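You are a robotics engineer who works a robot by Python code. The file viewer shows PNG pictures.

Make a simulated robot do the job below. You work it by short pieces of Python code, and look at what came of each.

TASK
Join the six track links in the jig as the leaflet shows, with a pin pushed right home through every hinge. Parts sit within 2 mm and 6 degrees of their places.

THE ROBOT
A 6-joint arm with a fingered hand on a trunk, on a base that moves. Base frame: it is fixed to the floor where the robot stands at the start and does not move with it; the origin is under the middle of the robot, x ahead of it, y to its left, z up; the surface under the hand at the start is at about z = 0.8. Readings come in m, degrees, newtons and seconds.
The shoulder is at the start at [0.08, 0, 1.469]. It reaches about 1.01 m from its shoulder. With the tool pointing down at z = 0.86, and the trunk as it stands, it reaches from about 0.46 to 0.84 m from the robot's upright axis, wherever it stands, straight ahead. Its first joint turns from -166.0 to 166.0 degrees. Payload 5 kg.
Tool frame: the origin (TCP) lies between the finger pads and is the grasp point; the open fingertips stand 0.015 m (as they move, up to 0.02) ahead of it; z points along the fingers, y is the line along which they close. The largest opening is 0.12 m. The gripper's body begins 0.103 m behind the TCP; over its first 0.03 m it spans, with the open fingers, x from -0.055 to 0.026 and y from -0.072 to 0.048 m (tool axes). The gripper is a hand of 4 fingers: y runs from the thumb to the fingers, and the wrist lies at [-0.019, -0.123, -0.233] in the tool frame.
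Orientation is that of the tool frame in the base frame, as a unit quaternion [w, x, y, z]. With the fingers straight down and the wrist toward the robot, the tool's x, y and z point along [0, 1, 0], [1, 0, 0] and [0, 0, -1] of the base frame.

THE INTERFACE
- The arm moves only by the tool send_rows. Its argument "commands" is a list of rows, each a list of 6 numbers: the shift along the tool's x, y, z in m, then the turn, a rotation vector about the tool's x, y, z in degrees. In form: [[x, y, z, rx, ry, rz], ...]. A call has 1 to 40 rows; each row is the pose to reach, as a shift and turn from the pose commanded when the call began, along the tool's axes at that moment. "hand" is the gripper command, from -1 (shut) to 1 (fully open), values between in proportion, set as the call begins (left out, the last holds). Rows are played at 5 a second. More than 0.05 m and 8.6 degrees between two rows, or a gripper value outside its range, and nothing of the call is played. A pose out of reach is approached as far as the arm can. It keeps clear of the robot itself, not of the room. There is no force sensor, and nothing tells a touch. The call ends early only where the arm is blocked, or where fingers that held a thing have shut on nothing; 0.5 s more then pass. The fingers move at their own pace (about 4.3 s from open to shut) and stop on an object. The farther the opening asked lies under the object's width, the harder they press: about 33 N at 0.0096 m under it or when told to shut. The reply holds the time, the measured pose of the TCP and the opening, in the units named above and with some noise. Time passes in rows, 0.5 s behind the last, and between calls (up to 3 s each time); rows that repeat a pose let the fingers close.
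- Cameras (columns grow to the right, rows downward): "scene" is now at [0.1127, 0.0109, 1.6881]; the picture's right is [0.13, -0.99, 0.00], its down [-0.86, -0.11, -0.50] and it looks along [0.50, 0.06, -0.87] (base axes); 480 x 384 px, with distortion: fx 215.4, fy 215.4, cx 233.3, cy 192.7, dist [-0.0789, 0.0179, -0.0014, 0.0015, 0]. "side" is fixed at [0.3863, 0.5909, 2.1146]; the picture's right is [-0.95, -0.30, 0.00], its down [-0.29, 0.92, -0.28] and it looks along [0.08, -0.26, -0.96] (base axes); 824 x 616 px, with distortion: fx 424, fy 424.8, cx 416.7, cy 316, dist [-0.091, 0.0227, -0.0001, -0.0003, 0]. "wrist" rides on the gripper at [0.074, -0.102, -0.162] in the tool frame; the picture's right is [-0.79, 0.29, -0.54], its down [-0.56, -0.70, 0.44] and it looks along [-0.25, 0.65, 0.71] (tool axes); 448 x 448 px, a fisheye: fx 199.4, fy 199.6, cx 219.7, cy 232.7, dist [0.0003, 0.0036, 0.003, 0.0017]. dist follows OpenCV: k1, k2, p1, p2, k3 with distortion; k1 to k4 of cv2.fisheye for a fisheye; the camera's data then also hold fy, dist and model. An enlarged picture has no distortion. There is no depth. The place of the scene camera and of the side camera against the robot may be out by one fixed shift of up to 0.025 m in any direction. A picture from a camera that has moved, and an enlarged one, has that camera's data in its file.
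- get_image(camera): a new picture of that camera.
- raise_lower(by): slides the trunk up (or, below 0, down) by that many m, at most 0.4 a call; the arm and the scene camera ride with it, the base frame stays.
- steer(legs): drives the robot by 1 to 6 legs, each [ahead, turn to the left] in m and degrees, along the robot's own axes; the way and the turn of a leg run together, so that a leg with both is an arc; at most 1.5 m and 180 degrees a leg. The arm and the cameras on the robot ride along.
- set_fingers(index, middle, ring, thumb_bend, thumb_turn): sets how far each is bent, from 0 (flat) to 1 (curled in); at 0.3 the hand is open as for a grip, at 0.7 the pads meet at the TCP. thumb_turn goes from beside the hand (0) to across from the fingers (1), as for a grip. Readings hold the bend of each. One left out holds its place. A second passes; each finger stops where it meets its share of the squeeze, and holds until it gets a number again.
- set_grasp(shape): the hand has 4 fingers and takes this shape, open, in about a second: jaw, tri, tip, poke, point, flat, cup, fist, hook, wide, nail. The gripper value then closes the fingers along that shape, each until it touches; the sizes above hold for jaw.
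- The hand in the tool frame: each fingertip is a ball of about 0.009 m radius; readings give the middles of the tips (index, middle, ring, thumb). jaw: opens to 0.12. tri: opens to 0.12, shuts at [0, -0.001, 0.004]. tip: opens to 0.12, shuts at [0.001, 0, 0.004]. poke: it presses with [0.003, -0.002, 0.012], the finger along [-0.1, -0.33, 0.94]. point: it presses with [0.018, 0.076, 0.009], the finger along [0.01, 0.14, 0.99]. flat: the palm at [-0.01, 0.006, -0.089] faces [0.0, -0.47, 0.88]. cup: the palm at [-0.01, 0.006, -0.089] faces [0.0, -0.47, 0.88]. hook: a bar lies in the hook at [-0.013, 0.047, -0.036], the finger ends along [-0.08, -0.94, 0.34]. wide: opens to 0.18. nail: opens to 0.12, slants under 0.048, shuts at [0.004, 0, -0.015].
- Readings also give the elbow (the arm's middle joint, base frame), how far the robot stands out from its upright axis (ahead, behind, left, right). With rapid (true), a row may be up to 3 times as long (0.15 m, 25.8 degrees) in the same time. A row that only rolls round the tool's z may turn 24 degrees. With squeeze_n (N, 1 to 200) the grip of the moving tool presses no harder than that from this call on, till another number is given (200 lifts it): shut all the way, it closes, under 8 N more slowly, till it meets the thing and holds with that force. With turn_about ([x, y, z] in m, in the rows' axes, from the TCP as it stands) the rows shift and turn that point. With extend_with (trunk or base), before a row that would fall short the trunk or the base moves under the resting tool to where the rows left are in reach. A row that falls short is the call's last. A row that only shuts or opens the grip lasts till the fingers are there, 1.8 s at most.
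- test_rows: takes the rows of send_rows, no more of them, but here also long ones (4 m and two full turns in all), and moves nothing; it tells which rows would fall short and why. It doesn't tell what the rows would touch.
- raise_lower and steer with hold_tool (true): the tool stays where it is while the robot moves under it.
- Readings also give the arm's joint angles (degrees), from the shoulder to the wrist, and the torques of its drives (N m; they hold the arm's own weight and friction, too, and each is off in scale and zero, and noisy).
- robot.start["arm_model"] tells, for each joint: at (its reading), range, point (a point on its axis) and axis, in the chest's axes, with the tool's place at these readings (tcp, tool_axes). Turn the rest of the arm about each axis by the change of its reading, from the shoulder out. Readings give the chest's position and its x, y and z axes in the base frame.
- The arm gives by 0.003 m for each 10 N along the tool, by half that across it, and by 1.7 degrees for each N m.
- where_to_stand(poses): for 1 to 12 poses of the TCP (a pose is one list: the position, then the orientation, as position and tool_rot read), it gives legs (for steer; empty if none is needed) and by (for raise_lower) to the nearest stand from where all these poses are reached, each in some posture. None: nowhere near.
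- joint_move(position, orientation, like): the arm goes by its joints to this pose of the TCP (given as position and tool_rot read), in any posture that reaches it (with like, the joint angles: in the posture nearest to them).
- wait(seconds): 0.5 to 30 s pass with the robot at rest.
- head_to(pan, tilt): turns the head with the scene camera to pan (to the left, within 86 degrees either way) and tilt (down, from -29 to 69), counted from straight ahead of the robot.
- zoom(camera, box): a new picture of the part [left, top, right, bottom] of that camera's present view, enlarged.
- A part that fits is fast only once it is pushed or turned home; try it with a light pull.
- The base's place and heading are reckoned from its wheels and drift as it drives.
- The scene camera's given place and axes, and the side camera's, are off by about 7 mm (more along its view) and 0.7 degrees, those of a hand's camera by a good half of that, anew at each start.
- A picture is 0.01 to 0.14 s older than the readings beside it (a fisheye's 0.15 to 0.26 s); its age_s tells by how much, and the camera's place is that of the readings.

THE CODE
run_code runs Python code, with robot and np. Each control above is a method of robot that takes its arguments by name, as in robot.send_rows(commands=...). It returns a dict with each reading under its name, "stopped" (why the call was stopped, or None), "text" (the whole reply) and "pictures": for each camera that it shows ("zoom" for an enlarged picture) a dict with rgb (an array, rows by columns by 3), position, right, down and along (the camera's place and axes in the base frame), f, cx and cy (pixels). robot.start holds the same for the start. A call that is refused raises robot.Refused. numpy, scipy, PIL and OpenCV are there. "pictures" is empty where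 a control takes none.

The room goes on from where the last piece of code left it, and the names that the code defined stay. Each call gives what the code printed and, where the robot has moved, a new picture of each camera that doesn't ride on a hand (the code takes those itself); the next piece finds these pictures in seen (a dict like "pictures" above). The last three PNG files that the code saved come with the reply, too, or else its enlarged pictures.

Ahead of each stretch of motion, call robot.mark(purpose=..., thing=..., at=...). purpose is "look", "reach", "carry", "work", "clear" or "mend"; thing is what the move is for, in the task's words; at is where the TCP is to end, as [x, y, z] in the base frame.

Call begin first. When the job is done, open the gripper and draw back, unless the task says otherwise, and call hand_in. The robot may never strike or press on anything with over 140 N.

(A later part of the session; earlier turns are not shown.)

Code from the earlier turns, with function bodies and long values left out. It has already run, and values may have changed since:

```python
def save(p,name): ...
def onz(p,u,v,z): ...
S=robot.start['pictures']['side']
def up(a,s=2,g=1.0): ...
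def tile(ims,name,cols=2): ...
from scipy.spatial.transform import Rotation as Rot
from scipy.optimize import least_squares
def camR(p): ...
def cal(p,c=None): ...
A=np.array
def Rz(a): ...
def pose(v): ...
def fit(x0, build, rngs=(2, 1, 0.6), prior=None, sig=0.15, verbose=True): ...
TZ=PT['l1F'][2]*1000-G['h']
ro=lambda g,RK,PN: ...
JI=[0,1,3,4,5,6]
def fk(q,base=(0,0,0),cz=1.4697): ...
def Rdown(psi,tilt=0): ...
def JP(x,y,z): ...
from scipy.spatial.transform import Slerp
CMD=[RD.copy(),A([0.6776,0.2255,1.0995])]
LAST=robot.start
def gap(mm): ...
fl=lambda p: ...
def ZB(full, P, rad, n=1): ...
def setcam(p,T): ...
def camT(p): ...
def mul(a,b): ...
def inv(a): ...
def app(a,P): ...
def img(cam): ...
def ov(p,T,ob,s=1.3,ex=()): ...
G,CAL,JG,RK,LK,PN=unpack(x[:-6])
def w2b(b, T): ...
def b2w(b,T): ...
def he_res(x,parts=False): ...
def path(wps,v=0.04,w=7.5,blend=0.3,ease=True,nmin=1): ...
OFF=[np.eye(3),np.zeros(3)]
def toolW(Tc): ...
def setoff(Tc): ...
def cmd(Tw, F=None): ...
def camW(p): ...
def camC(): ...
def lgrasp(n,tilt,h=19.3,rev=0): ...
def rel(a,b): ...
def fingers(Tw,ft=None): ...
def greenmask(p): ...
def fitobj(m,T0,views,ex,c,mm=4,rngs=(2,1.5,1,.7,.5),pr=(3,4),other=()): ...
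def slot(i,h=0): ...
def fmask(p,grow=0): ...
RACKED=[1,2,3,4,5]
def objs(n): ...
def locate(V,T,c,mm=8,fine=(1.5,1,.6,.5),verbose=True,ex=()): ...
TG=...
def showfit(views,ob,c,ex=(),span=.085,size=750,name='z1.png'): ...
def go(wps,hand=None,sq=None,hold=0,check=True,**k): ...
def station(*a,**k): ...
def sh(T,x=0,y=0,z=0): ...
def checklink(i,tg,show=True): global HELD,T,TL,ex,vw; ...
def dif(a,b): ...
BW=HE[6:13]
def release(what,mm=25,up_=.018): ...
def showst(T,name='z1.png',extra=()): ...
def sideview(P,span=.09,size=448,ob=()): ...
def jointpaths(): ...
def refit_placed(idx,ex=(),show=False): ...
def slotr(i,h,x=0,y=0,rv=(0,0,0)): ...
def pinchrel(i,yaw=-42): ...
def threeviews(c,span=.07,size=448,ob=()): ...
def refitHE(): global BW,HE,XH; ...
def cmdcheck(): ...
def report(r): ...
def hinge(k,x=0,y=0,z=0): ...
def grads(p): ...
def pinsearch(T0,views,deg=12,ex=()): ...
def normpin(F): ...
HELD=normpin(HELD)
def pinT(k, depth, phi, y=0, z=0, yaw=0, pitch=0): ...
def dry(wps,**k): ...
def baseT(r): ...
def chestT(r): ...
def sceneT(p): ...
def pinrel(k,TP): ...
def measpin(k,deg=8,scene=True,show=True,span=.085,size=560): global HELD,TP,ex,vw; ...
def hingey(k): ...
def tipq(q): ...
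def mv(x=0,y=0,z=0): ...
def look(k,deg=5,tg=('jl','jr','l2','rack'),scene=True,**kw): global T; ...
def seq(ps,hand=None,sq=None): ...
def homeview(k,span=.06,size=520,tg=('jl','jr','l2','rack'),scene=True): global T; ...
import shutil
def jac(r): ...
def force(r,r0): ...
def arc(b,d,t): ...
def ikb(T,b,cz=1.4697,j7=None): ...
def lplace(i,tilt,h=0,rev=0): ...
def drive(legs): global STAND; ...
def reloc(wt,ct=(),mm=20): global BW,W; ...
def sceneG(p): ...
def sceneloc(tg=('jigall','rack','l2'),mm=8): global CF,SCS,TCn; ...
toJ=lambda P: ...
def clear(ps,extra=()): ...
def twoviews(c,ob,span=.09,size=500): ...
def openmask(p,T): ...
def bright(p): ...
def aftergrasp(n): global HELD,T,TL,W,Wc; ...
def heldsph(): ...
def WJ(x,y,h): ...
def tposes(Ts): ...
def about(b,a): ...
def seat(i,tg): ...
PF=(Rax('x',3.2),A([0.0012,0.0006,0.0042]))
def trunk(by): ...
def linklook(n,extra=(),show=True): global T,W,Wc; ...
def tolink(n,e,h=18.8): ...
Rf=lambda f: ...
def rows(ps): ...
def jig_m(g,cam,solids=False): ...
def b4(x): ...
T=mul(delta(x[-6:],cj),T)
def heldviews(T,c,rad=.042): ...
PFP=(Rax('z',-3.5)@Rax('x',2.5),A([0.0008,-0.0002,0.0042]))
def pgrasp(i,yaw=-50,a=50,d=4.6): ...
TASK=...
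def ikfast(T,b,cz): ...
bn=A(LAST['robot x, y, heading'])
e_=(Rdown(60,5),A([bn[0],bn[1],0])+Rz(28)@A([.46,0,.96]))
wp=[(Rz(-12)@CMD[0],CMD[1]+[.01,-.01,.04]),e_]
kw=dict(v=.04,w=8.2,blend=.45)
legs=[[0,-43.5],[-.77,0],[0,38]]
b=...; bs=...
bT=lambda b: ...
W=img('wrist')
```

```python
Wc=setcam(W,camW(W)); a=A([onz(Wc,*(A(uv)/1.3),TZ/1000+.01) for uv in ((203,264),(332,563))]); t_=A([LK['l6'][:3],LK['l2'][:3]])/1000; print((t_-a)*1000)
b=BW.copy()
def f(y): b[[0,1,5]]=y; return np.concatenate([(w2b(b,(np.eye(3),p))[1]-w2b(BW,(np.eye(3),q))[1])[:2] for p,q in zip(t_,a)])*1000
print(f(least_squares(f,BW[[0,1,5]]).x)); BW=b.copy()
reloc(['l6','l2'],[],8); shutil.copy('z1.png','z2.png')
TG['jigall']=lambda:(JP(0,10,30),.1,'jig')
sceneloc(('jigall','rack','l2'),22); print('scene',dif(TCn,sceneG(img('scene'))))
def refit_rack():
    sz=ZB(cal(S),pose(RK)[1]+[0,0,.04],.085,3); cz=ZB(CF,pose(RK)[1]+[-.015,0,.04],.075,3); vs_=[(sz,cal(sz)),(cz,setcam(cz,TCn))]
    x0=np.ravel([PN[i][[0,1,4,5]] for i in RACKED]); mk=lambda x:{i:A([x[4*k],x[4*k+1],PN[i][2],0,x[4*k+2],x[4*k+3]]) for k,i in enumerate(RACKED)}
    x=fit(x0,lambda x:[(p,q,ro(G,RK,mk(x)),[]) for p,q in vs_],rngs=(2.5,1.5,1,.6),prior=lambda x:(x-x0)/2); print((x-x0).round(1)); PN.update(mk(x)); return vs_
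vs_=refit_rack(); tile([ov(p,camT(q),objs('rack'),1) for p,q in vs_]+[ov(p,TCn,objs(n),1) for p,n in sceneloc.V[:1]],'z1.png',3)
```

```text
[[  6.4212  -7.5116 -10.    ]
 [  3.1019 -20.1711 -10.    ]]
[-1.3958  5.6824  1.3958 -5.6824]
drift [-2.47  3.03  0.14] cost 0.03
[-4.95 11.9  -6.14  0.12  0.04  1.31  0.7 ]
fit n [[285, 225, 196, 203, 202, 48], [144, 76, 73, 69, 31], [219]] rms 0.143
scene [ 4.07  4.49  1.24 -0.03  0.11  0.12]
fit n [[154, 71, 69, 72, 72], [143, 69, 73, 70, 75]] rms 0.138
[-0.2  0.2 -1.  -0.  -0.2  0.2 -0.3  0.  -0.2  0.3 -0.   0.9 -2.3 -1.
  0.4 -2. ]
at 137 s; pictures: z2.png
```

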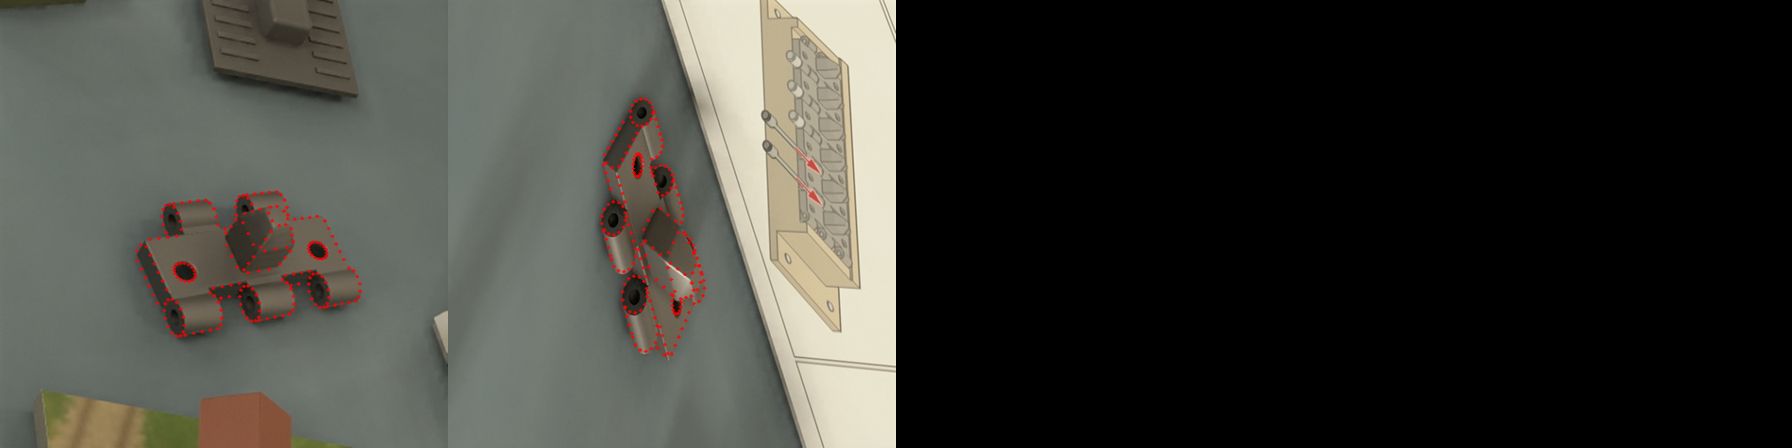

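```python
SCS=w2b(BW,TCn)[1]-img('scene')['position']; SCR=camR(img('scene')).T@w2b(BW,TCn)[0]; sceneloc.__defaults__=(('jigall','rack','l2'),4)
setoff(camW(W)); OFF[1][2]=-.003
def reachpin(i,yaw=-50,via=()):
    g_=pgrasp(i,yaw); wp=list(via)+[(g_[0],g_[1]+[0,.008,.05]),(g_[0],g_[1]+[0,0,.014])]; kw=dict(v=[.045]*(len(wp)-1)+[.018],w=8.2,blend=.45)
    assert dry(wp,**kw)<1; clear(path(wp,**kw)); clear([g_]); go(wp,hand=gap(19),hold=2,**kw)
def pinlook(i,yaw=-50,show=True,held=False):
    global T
    c0=pose(PN[i])[1]; ob=ro(G,RK,{k:PN[k] for k in RACKED if not(held and k==i)})
    T=station([(pose(RK)[1]+Rz(JG[3])@A([.05,0,.035]),.05,ob),(pose(RK)[1]+Rz(JG[3])@A([-.05,0,.035]),.055,ob),'jc'],c0,mm=6)
    e=rel((Rz(JG[3]+yaw),c0),mul(toolW(T),PFP))[:3]; print('pinch vs head top',e)
    if show: tile([ov(p,T,n,1,station.ex) for p,n in station.V[:2]]+twoviews(c0,objs('rack'),.07,448),'z1.png',4)
    return e
reachpin(4); e=pinlook(4)
```

```text
OFF [ 0.02 -0.73 -0.06] [-0.14  0.16  0.16]
n 20 min [-64. -12.  55. -64. -77. -31.] max [-14.  22. 123.  13. -54.  26.] end [-14.  22.  55. -64. -54.  26.] err 0.0
{'pin3': (12, 2), 'pin4': (3, 0)}
{'pin3': (9, 2), 'pin4': (-11, 0), 'rack': (24, 2)}
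t 141.6 stop None pos [0.5876, 0.0899, 0.8863] d [ 1.2 -0.8  1. ] [-0.07  0.15  0.06] gap 0.0185 tips [0.0015, 0.019, 0.0043] [-0.0007, -0.0197, 0.0028] q [-14.4, 23.1, 0.0, 54.2, -64.5, -54.5, 26.1] cz 1.5147
fit n [[89, 0, 0, 35, 74], [74, 80, 82, 49, 0], [75, 0, 0, 0, 0, 0]] rms 0.118
vs reading [ 1.06  2.91  0.56 -0.11 -0.24 -0.05] sd [0.05 0.13 0.06 0.06 0.04 0.07]
OFF [ 3.47  0.5  -1.44] [-0.34  0.37  0.13]
pinch vs head top [ 1.88  3.19 10.84]
at 142 s; pictures: scene, side, z1.png
```

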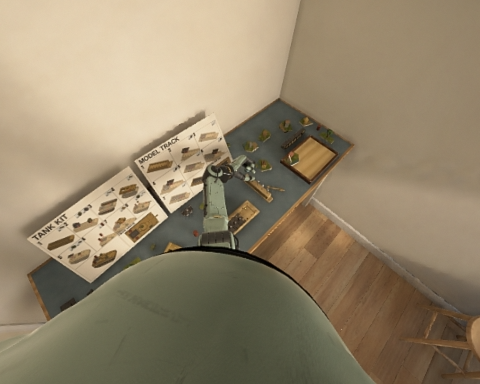

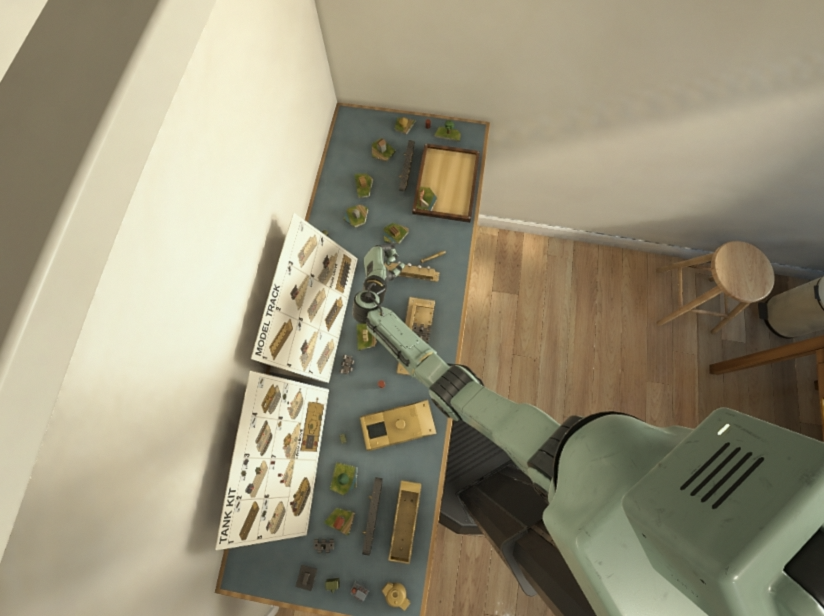

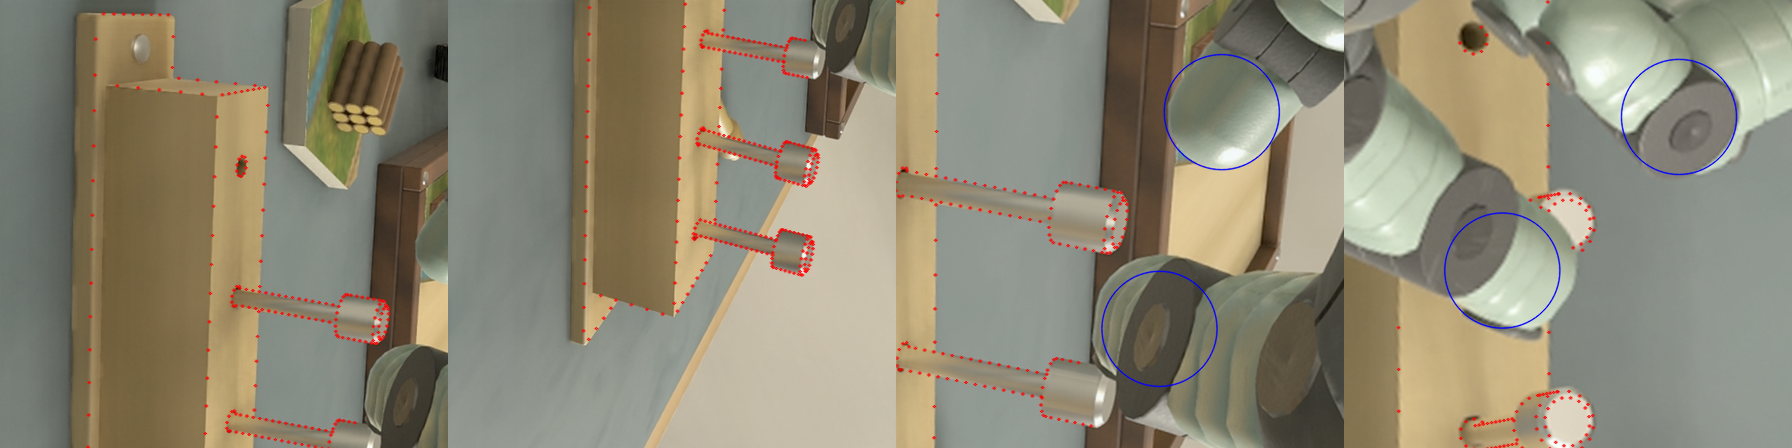

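```python
def topin(e,yaw=-50,z=-4.9): return CMD[0],CMD[1]+Rz(JG[3]+yaw+BW[5])@(A([0,.4,z])-e)/1000
def grabpin(i,e,yaw=-50):
    global HELD,T
    go([topin(e,yaw,4),topin(e,yaw,-4.3)],v=.005,hold=2); e=pinlook(i,yaw)
    assert abs(e[0])<2 and abs(e[1]-.4)<1.8 and abs(e[2]+4.9)<2
    go([topin(e,yaw)],hand=-1,sq=9,hold=4,ease=False); pinlook(i,yaw,held=True)
    HELD=normpin(mul(inv(toolW(T)),pose(PN[i]))); print('head',app(HELD,[0,0,-.0055])*1000,'dir',-HELD[0][:,2])
grabpin(4,e)
```

```text
t 143.3 stop None pos [0.5836, 0.089, 0.87] d [ 0.4 -0.8 -0.2] [-0.16  0.23  0.17] gap 0.0185 tips [0.0015, 0.019, 0.0043] [-0.0007, -0.0197, 0.0028] q [-14.1, 23.5, 0.0, 50.6, -66.5, -52.9, 29.4] cz 1.5147
fit n [[90, 0, 0, 13, 59], [75, 75, 80, 17, 0], [68, 0, 0, 0, 0, 0]] rms 0.112
vs reading [ 1.45  2.67 -2.25 -0.37 -0.28 -0.07] sd [0.05 0.13 0.05 0.06 0.04 0.08]
OFF [ 2.8   0.65 -1.43] [-0.34  0.23  0.24]
pinch vs head top [-0.56  0.1  -4.19]
t 145.3 stop None pos [0.5848, 0.0883, 0.8714] d [ 1.  -1.4  1.9] [-0.16  0.11  0.1 ] gap 0.0023 tips [0.0031, 0.0098, 0.0057] [0.0005, -0.0137, 0.0043] q [-14.1, 23.7, 0.0, 50.3, -66.6, -52.8, 29.6] cz 1.5147
fit n [[92, 0, 0, 17], [76, 78, 80, 22], [66, 0, 0, 0, 0, 0]] rms 0.113
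vs reading [ 1.05  2.28 -1.18 -0.3  -0.12 -0.07] sd [0.07 0.13 0.06 0.06 0.05 0.08]
OFF [ 2.96  0.18 -0.86] [-0.3   0.16  0.28]
pinch vs head top [ 0.43  0.14 -4.33]
head [ 1.6429 -0.6314  4.9721] dir [ 0.7758 -0.0616  0.628 ]
at 145 s; pictures: scene, side, z1.png
```

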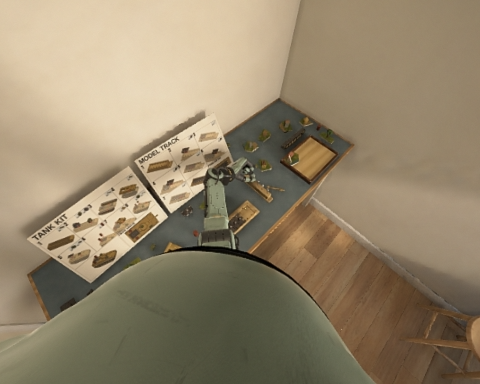

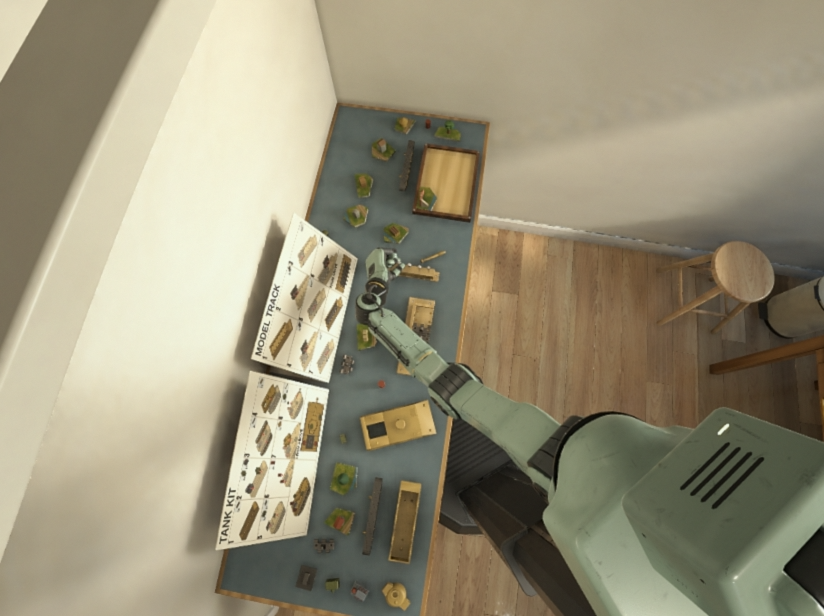

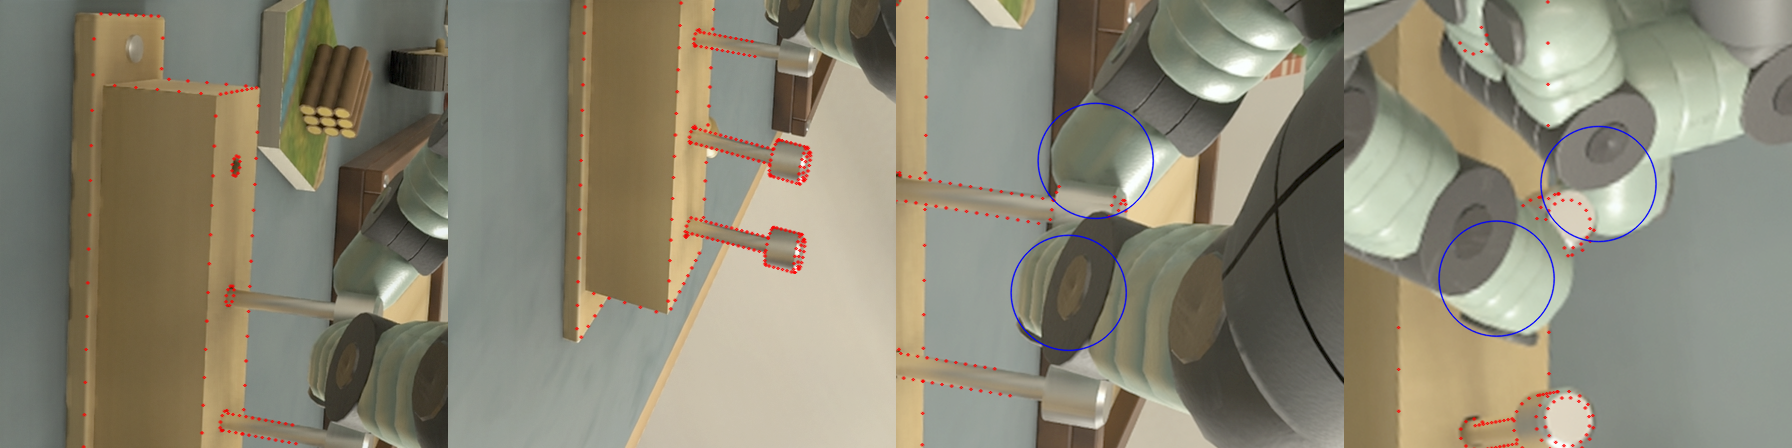

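```python
PHI=33
def pinsph(): return [(app(HELD,[0,0,-z/1000]),.003) for z in (20,35,50,64)]
def carrypin(i,k,off):
    RACKED.remove(i) if i in RACKED else None
    o=[OFF[0].copy(),OFF[1].copy()]; OFF[:]=off
    e_=cmd(pinT(k,-20,PHI,z=4),HELD); h_=cmd(pinT(k,-18,PHI,y=-25,z=48),HELD); sl=Slerp([0,1],Rot.from_matrix([CMD[0],e_[0]])); OFF[:]=o
    u_=CMD[1]+[0,0,.062]
    wp=[(CMD[0],CMD[1]+[0,0,.036]),(CMD[0],u_),(sl(.4).as_matrix(),u_*.6+h_[1]*.4+[0,.012,.008]),(sl(.93).as_matrix(),h_[1]),e_]; kw=dict(v=[.014,.02,.04,.04,.025],w=8.2,blend=.45)
    assert dry(wp,**kw)<1; clear(path(wp,**kw)[5:],pinsph()); return wp,kw,e_
wp,kw,e_=carrypin(4,2,[np.eye(3),A([2,0,.5])/1000])
robot.mark(purpose='carry',thing='second pin to the second hinge',at=fl(e_[1]))
go(wp,hold=2,**kw)
W=img('wrist'); save(dict(rgb=up(W['rgb'],1.1,.8)),'z2.png')
TG['jigall']=lambda:(JP(10,0,30),.09,'jig')
look(2,10,tg=('jl','jm','jr','l2','rack'),size=500)
```

```text
n 21 min [-14. -15.  53. -66. -82.  15.] max [ 40.  23. 111.  29. -53.  28.] end [ 40. -15. 102.  29. -78.  20.] err 0.0
{'table': (21, 1), 'pin3': (24, 21), 'horn3': (32, 22), 'horn4': (14, 22), 'jig': (20, 22), 'rack': (33, 22)}
t 150.0 stop None pos [0.3331, 0.2841, 0.8462] d [ 1.9 -0.2  2.5] [ 0.31  0.46 -0.08] gap 0.0028 tips [0.0031, 0.0098, 0.0057] [0.001, -0.0131, 0.0032] q [38.4, -14.6, 0.0, 102.8, 28.1, -78.0, 21.7] cz 1.5147
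fit n [[84, 203, 191, 43, 0, 46], [43, 64, 198, 176, 191, 23], [160, 0, 0, 0, 88, 0], [208], [144, 81, 80, 81]] rms 0.113
vs reading [ 2.49  0.48  2.32  0.08 -0.06 -0.02] sd [0.03 0.02 0.05 0.01 0.02 0.01]
OFF [ 4.57 -0.34  3.05] [0.26 0.5  0.11]
fit n [[266, 220, 196, 203, 198, 44], [148, 74, 74, 76], [221]] rms 0.135
fit n [[89], [66], [56]] rms 0.113
tip x y z, yaw, dip [-18.27   0.73   7.89   2.3   -0.78] expected [-17.57  -0.62   6.03   0.11   0.44] head [ 1.7879 -0.1315  3.8004] dir [ 0.7709 -0.1051  0.6282]
at 150 s; pictures: scene, side, z2.png, z1.png
```

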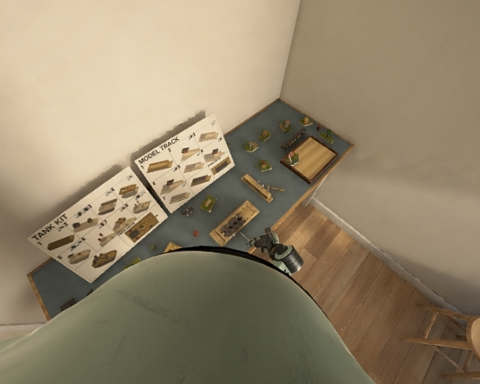

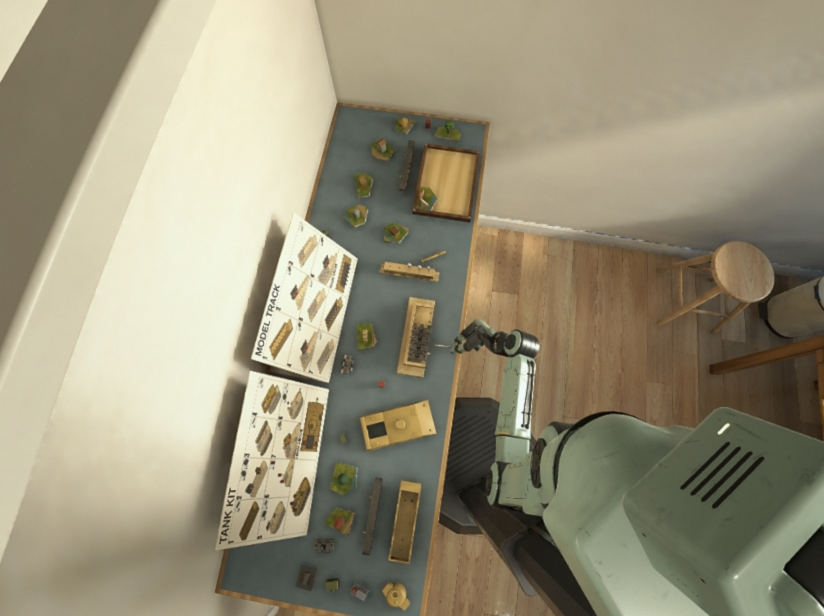

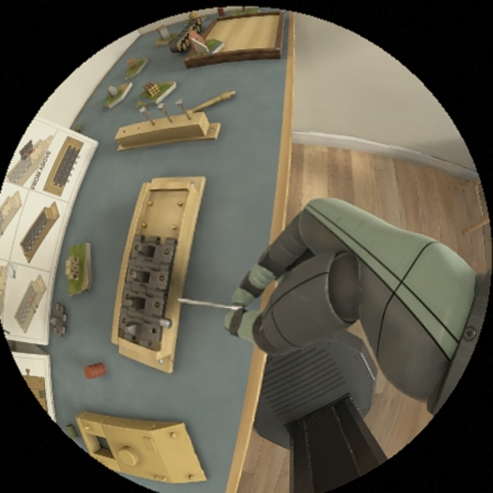

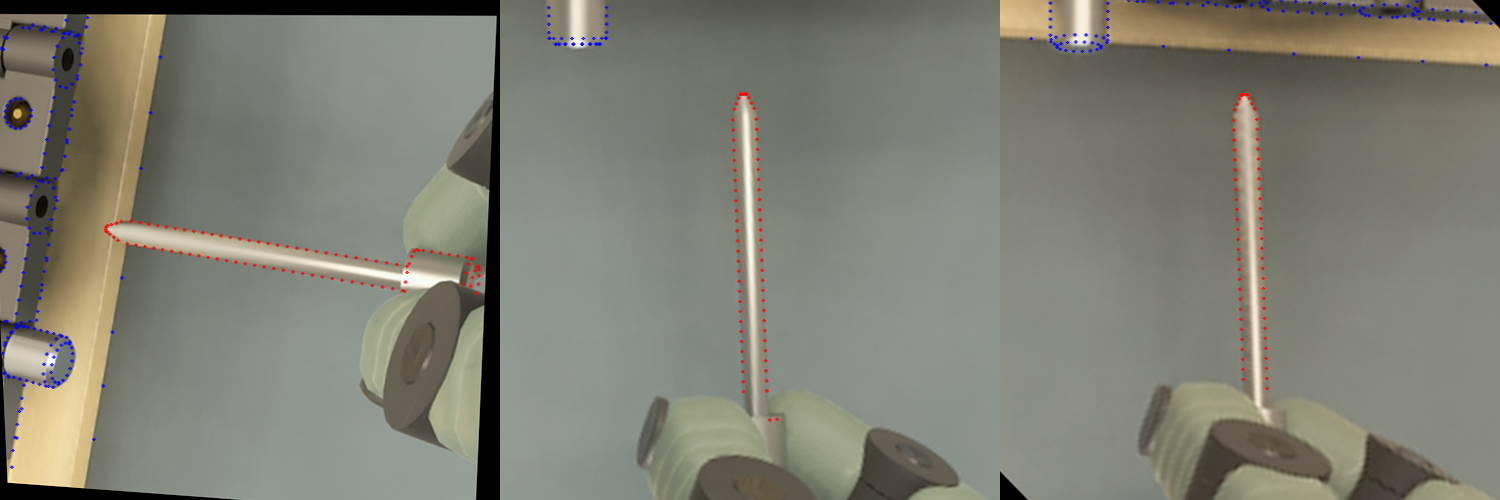

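```python
go([cmd(pinT(2,-12,PHI,y=hingey(2)),HELD)],v=.004,w=2,hold=2)
look(2)
```

```text
t 151.7 stop None pos [0.3373, 0.2865, 0.8391] d [ 0.3 -0.7  2.5] [-0.17  0.43  0.24] gap 0.003 tips [0.0031, 0.0098, 0.0057] [0.001, -0.0131, 0.0032] q [36.6, -15.6, 0.0, 102.6, 26.8, -74.6, 24.3] cz 1.5147
fit n [[85, 200, 201, 47, 0, 42], [159, 0, 0, 0, 93, 0], [206], [144, 81, 81, 80]] rms 0.113
vs reading [ 1.72  1.03  1.18 -0.01 -0.14  0.08] sd [0.03 0.03 0.05 0.01 0.02 0.01]
OFF [ 3.04 -1.05  1.78] [-0.04  0.55  0.42]
fit n [[265, 224, 194, 202, 202, 45], [148, 74, 71, 74], [221]] rms 0.136
fit n [[93], [64], [53]] rms 0.121
tip x y z, yaw, dip [-13.56  -0.22  -2.02  -0.03   1.15] expected [-13.64  -0.15  -1.38   0.31   0.1 ] head [ 1.9594 -0.633   3.6512] dir [ 0.7643 -0.0902  0.6385]
at 152 s; pictures: scene, side, z1.png
```

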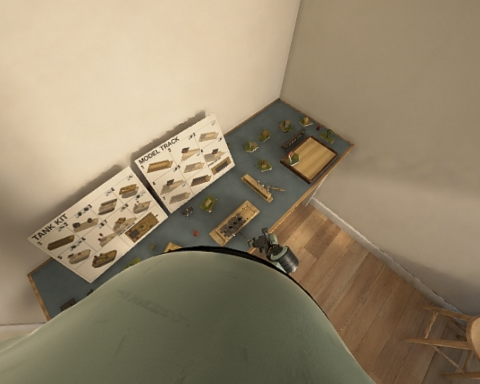

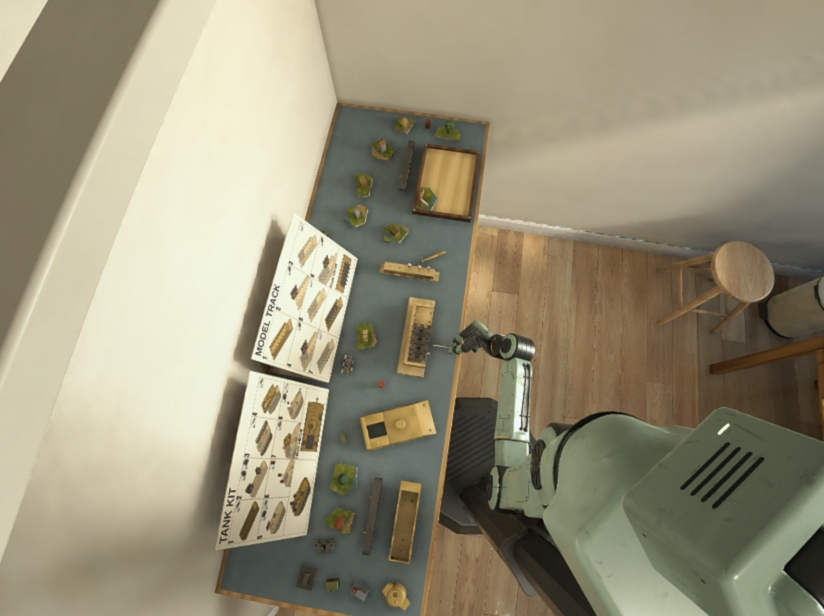

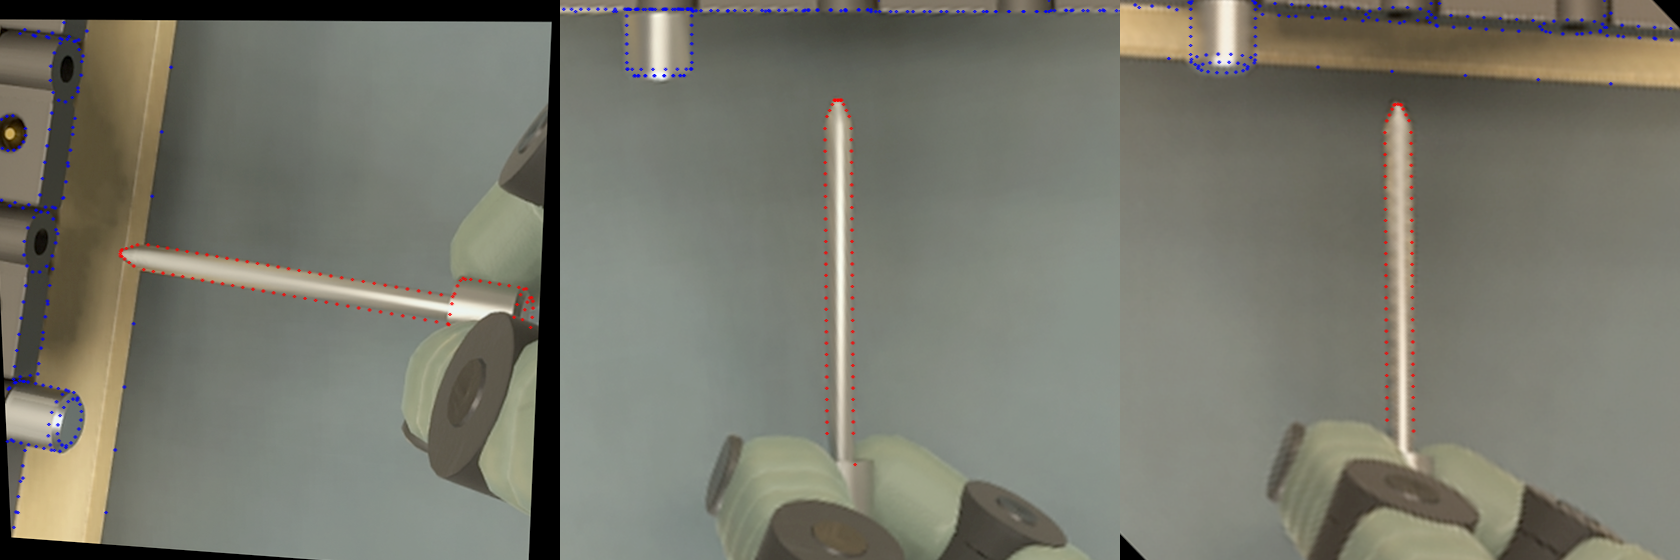

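```python
print(hingey(2), LAST)
go([mv(11.3,hingey(2)+.22,1.8)],v=.003,hold=2)
look(2)
```

```text
-0.06418053809743428 {'stopped': None, 'text': "time_s: 151.7\nposition: [0.3373, 0.2865, 0.8391]\ntool_rot: [-0.274, 0.917, -0.061, 0.284]\nfinger_gap: 0.003\nshape: tip\nbend: [0.67, 1.0, 1.0, 0.68, 1.0]\nfingertips: [[0.0031, 0.0098, 0.0057], [-0.0123, -0.0027, -0.0704], [-0.0334, -0.0044, -0.0777], [0.001, -0.0131, 0.0032]]\njoint angles: [36.6, -15.6, 0.0, 102.6, 26.8, -74.6, 24.3]\njoint torques: [-0.55, 5.07, -0.04, 9.11, 1.0, 0.57, -0.07]\nelbow: [0.1204, 0.6149, 1.1111]\njoints allow a turn about the tool's z of: [70.0, -140.0]\ntrunk travel left (down, up): [-0.794, 0.046]\nrobot x, y, heading: [0.0792, 0.599, -42.1]\nstands out: [0.444, 0.296, 0.338, 0.338]\nchest position: [0.0763, 0.5988, 1.5147]\nchest axes: [[0.7399, -0.6727, 0.0], [0.6727, 0.7399, 0.0], [0.0, 0.0, 1.0]]\nhead pan, tilt: [7.4, 60.0]", 'time_s': 151.7, 'position': [0.3373, 0.2865, 0.8391], 'tool_rot': [-0.274, 0.917, -0.061, 0.284], 'finger_gap': 0.003, 'shape': 'tip', 'bend': [0.67, 1.0, 1.0, 0.68, 1.0], 'fingertips': [[0.0031, 0.0098, 0.0057], [-0.0123, -0.0027, -0.0704], [-0.0334, -0.0044, -0.0777], [0.001, -0.0131, 0.0032]], 'joint angles': [36.6, -15.6, 0.0, 102.6, 26.8, -74.6, 24.3], 'joint torques': [-0.55, 5.07, -0.04, 9.11, 1.0, 0.57, -0.07], 'elbow': [0.1204, 0.6149, 1.1111], "joints allow a turn about the tool's z of": [70.0, -140.0], 'trunk travel left (down, up)': [-0.794, 0.046], 'robot x, y, heading': [0.0792, 0.599, -42.1], 'stands out': [0.444, 0.296, 0.338, 0.338], 'chest position': [0.0763, 0.5988, 1.5147], 'chest axes': [[0.7399, -0.6727, 0.0], [0.6727, 0.7399, 0.0], [0.0, 0.0, 1.0]], 'head pan, tilt': [7.4, 60.0], 'pictures': {}}
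t 153.6 stop None pos [0.3483, 0.2875, 0.8403] d [ 0.2 -1.8  1.9] [-0.17  0.43  0.24] gap 0.0039 tips [0.0032, 0.01, 0.0048] [-0.0005, -0.0146, 0.0034] q [34.1, -15.6, 0.0, 102.8, 26.3, -73.7, 26.7] cz 1.5147
fit n [[85, 204, 188, 36, 0, 43], [158, 0, 0, 0, 95, 0], [207], [144, 80, 81, 82]] rms 0.112
vs reading [ 1.48  0.67  1.64  0.02 -0.17  0.06] sd [0.03 0.03 0.05 0.01 0.02 0.01]
OFF [ 3.05 -1.48  1.43] [-0.05  0.57  0.43]
fit n [[267, 224, 194, 204, 201, 47], [148, 73, 72, 75], [225]] rms 0.135
fit n [[95], [68], [56]] rms 0.118
tip x y z, yaw, dip [-2.56  1.32  0.16  1.65  1.08] expected [-2.41 -0.48 -0.6  -0.02  1.17] head [ 2.1616 -1.0243  3.1272] dir [ 0.753  -0.1155  0.6478]
at 154 s; pictures: scene, side, z1.png
```

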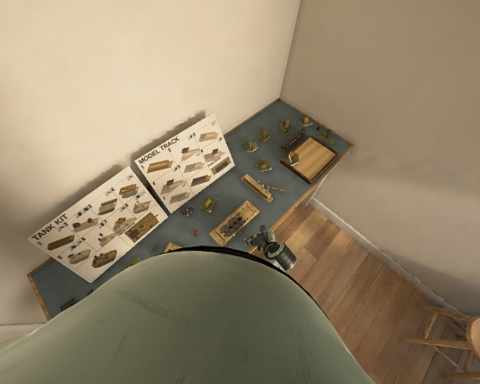

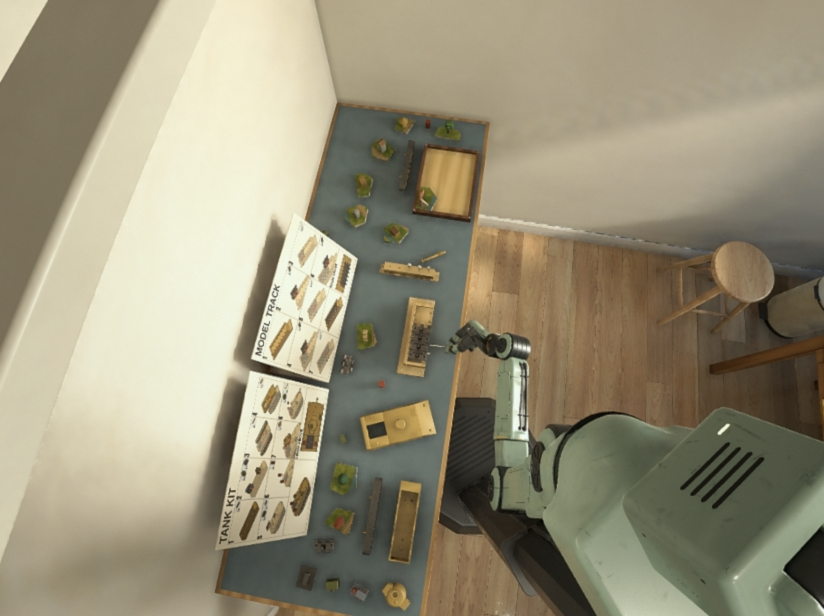

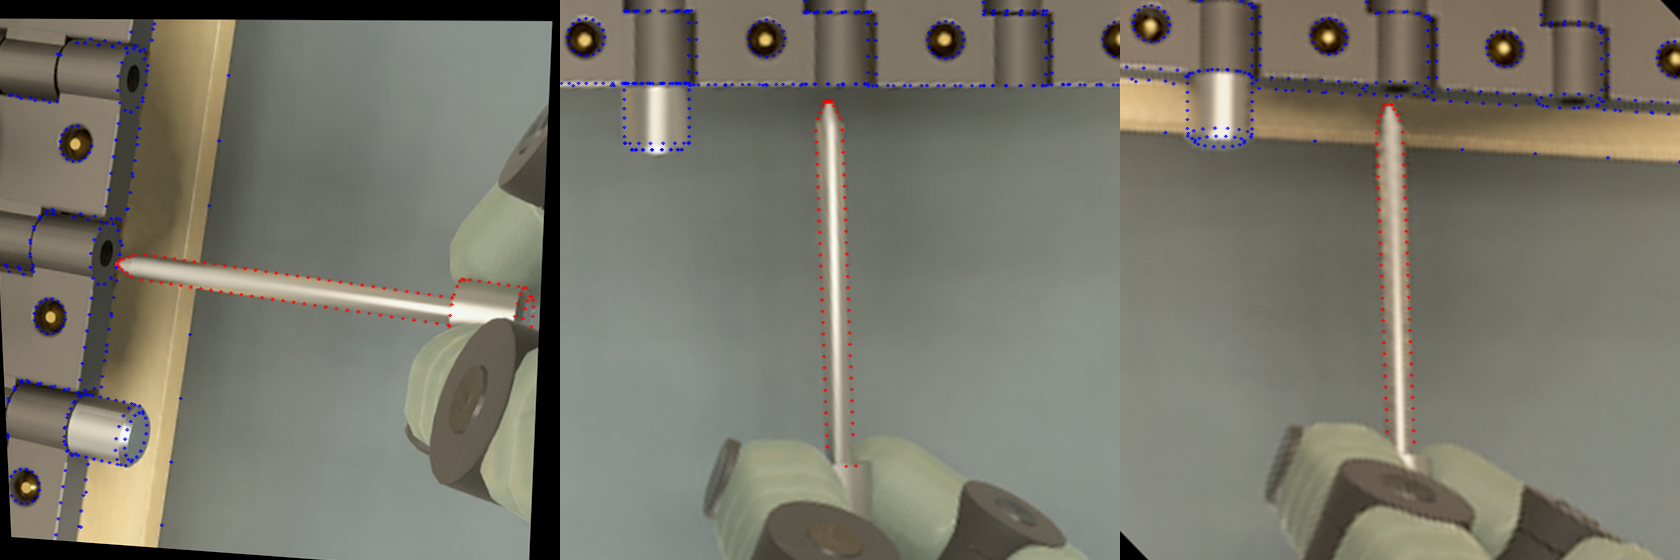

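```python
look(2,3,show=False); look(2,3,show=False)
```

```text
fit n [[85, 205, 186, 34, 0, 44], [159, 0, 0, 0, 94, 0], [204], [144, 80, 81, 81]] rms 0.113
vs reading [ 1.48  0.66  1.63  0.02 -0.17  0.06] sd [0.03 0.03 0.05 0.01 0.02 0.01]
OFF [ 3.04 -1.48  1.44] [-0.05  0.57  0.43]
fit n [[266, 222, 194, 204, 201, 47], [148, 74, 72, 75], [223]] rms 0.135
fit n [[90], [67], [55]] rms 0.12
tip x y z, yaw, dip [-2.58  1.28  0.06  1.63  1.58] expected [-2.57  1.32  0.17  1.65  1.08] head [ 2.3659 -1.2283  2.8383] dir [ 0.7488 -0.1104  0.6536]
fit n [[85, 202, 184, 34, 0, 43], [158, 0, 0, 0, 95, 0], [204], [144, 80, 81, 81]] rms 0.112
vs reading [ 1.48  0.66  1.64  0.02 -0.17  0.06] sd [0.03 0.03 0.05 0.01 0.02 0.01]
OFF [ 3.04 -1.48  1.44] [-0.05  0.57  0.43]
fit n [[267, 223, 194, 203, 201, 46], [148, 74, 73, 75], [224]] rms 0.135
fit n [[91], [68], [54]] rms 0.118
tip x y z, yaw, dip [-2.61  1.29  0.05  1.64  1.79] expected [-2.58  1.28  0.06  1.63  1.58] head [ 2.4512 -1.3361  2.6747] dir [ 0.7468 -0.1086  0.6562]
at 154 s; pictures: 1131_zoom.png, 1132_zoom.png, 1133_zoom.png
```

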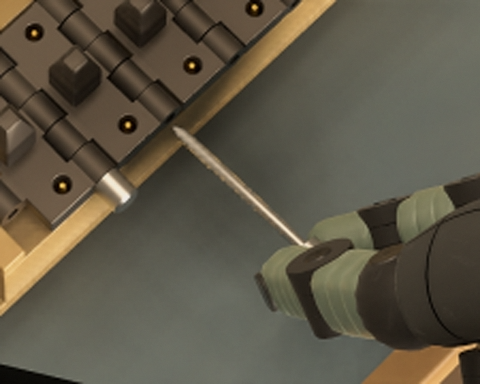

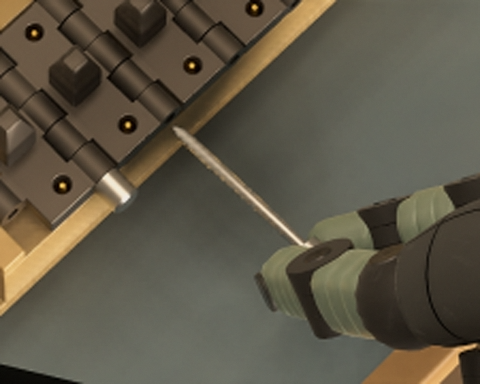

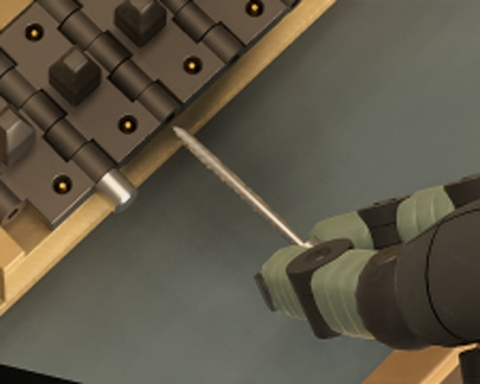

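```python
robot.mark(purpose='work',thing='second pin into hinge 2',at=fl(mv(51.5,0,-1.5)[1]))
go([mv(1.3,-1.35,0),mv(8,-1.35,-.1)],v=[.0012,.0025],hold=1)
look(2,3)
```

```text
t 155.3 stop None pos [0.3563, 0.2888, 0.84] d [ 0.1 -0.5  1.7] [-0.17  0.43  0.24] gap 0.0039 tips [0.0032, 0.01, 0.0048] [-0.0005, -0.0146, 0.0034] q [32.4, -15.3, 0.0, 102.5, 25.9, -72.9, 28.3] cz 1.5147
fit n [[84, 205, 190, 33, 0, 44], [157, 0, 0, 0, 69, 0], [205], [143, 82, 81, 83]] rms 0.113
vs reading [ 1.27  1.96  1.05  0.04 -0.19 -0.04] sd [0.03 0.03 0.05 0.01 0.02 0.01]
OFF [ 3.17 -1.25  1.31] [-0.05  0.6   0.45]
fit n [[267, 220, 190, 202, 200, 47], [148, 74, 73, 76], [225]] rms 0.134
fit n [[82], [54], [50]] rms 0.11
tip x y z, yaw, dip [ 5.65  0.28 -0.78  1.77  1.88] expected [ 5.49  0.17 -0.21  1.66  1.82] head [ 2.3341 -1.0817  3.1341] dir [ 0.7454 -0.1096  0.6575]
at 155 s; pictures: scene, side, z1.png
```

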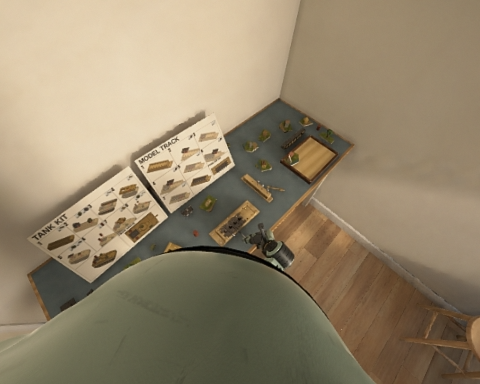

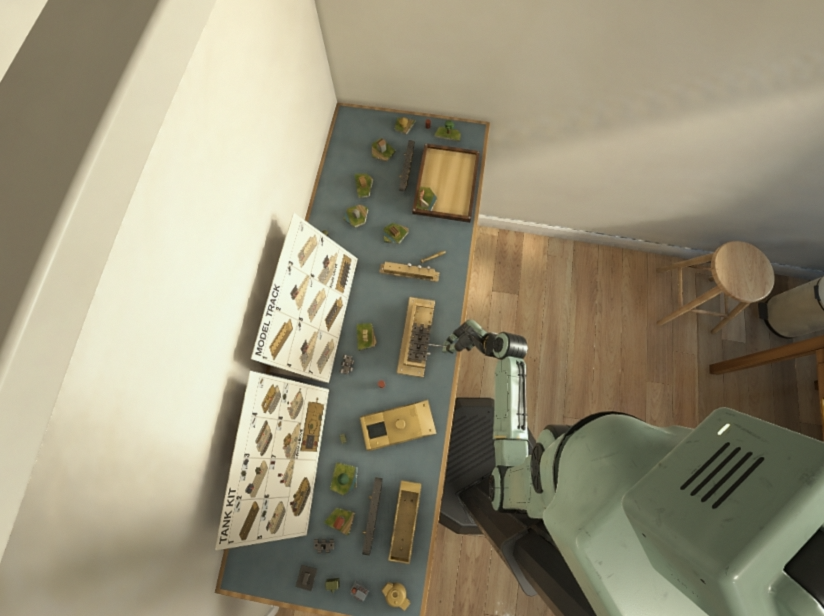

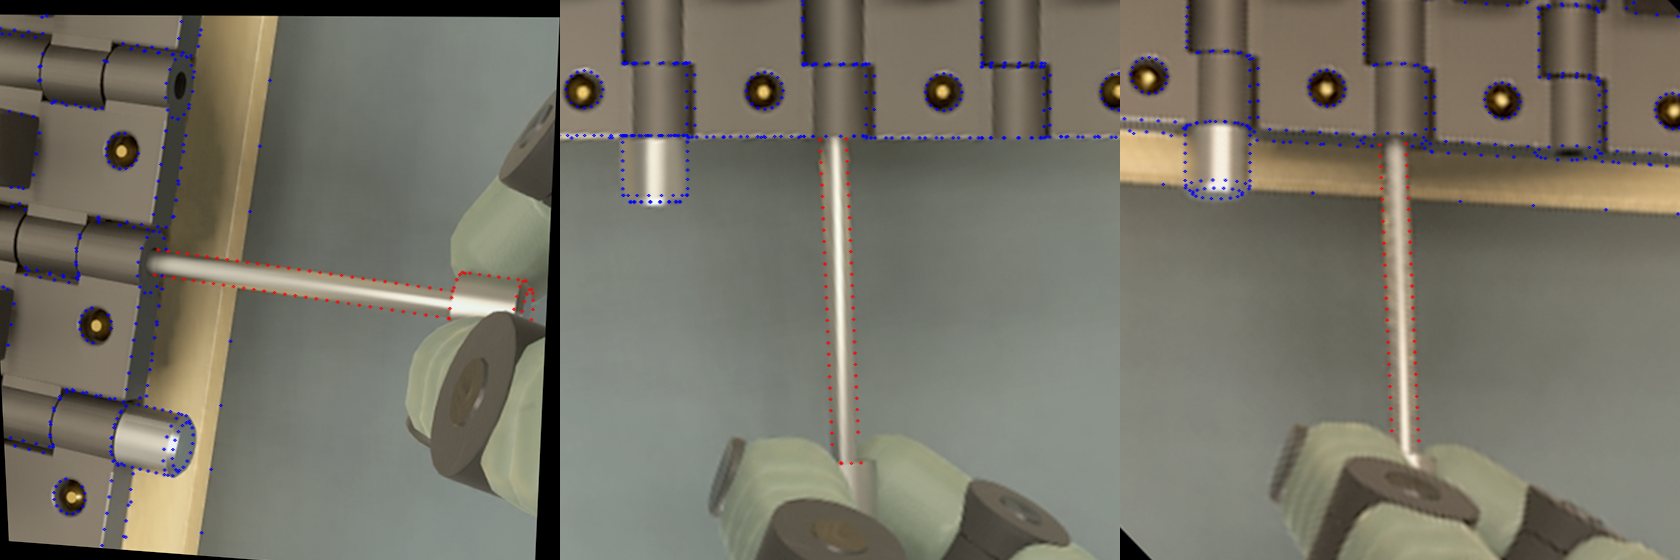

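```python
go([mv(8,1.0,-1.0),mv(20,1.5,-1.4),mv(43,1.5,-1.5)],v=.005,hold=1)
look(2,0)
print('pinch vs hole',(Rz(-JG[3])@(mul(toolW(T),PF)[1]-hinge(2))*1000).round(1))
```

```text
t 157.8 stop None pos [0.397, 0.2969, 0.8378] d [-1.3 -1.4  1. ] [-0.17  0.43  0.24] gap 0.0037 tips [0.0035, 0.0088, 0.0047] [0.0007, -0.0143, 0.0027] q [23.4, -14.5, 0.0, 101.6, 23.6, -69.1, 36.8] cz 1.5147
fit n [[77, 205, 187, 32, 0, 21], [155, 0, 0, 0, 56, 0], [216], [147, 76, 80, 79]] rms 0.117
vs reading [ 1.62  1.42  1.75 -0.03 -0.07 -0.1 ] sd [0.02 0.03 0.06 0.01 0.02 0.01]
OFF [ 2.05 -1.33  1.37] [-0.06  0.54  0.43]
fit n [[264, 220, 197, 196, 202, 45], [148, 75, 74, 76], [224]] rms 0.14
fit n [[34], [12], [1]] rms 0.111
tip x y z, yaw, dip [47.77 -0.05 -1.74 -0.25  1.04] expected [47.26  1.86 -2.13  1.75  1.83] head [ 2.4223 -1.0418  3.7741] dir [ 0.7668 -0.0879  0.6358]
pinch vs hole [-12.8  -0.5  -2.4]
at 158 s; pictures: scene, side, z1.png
```

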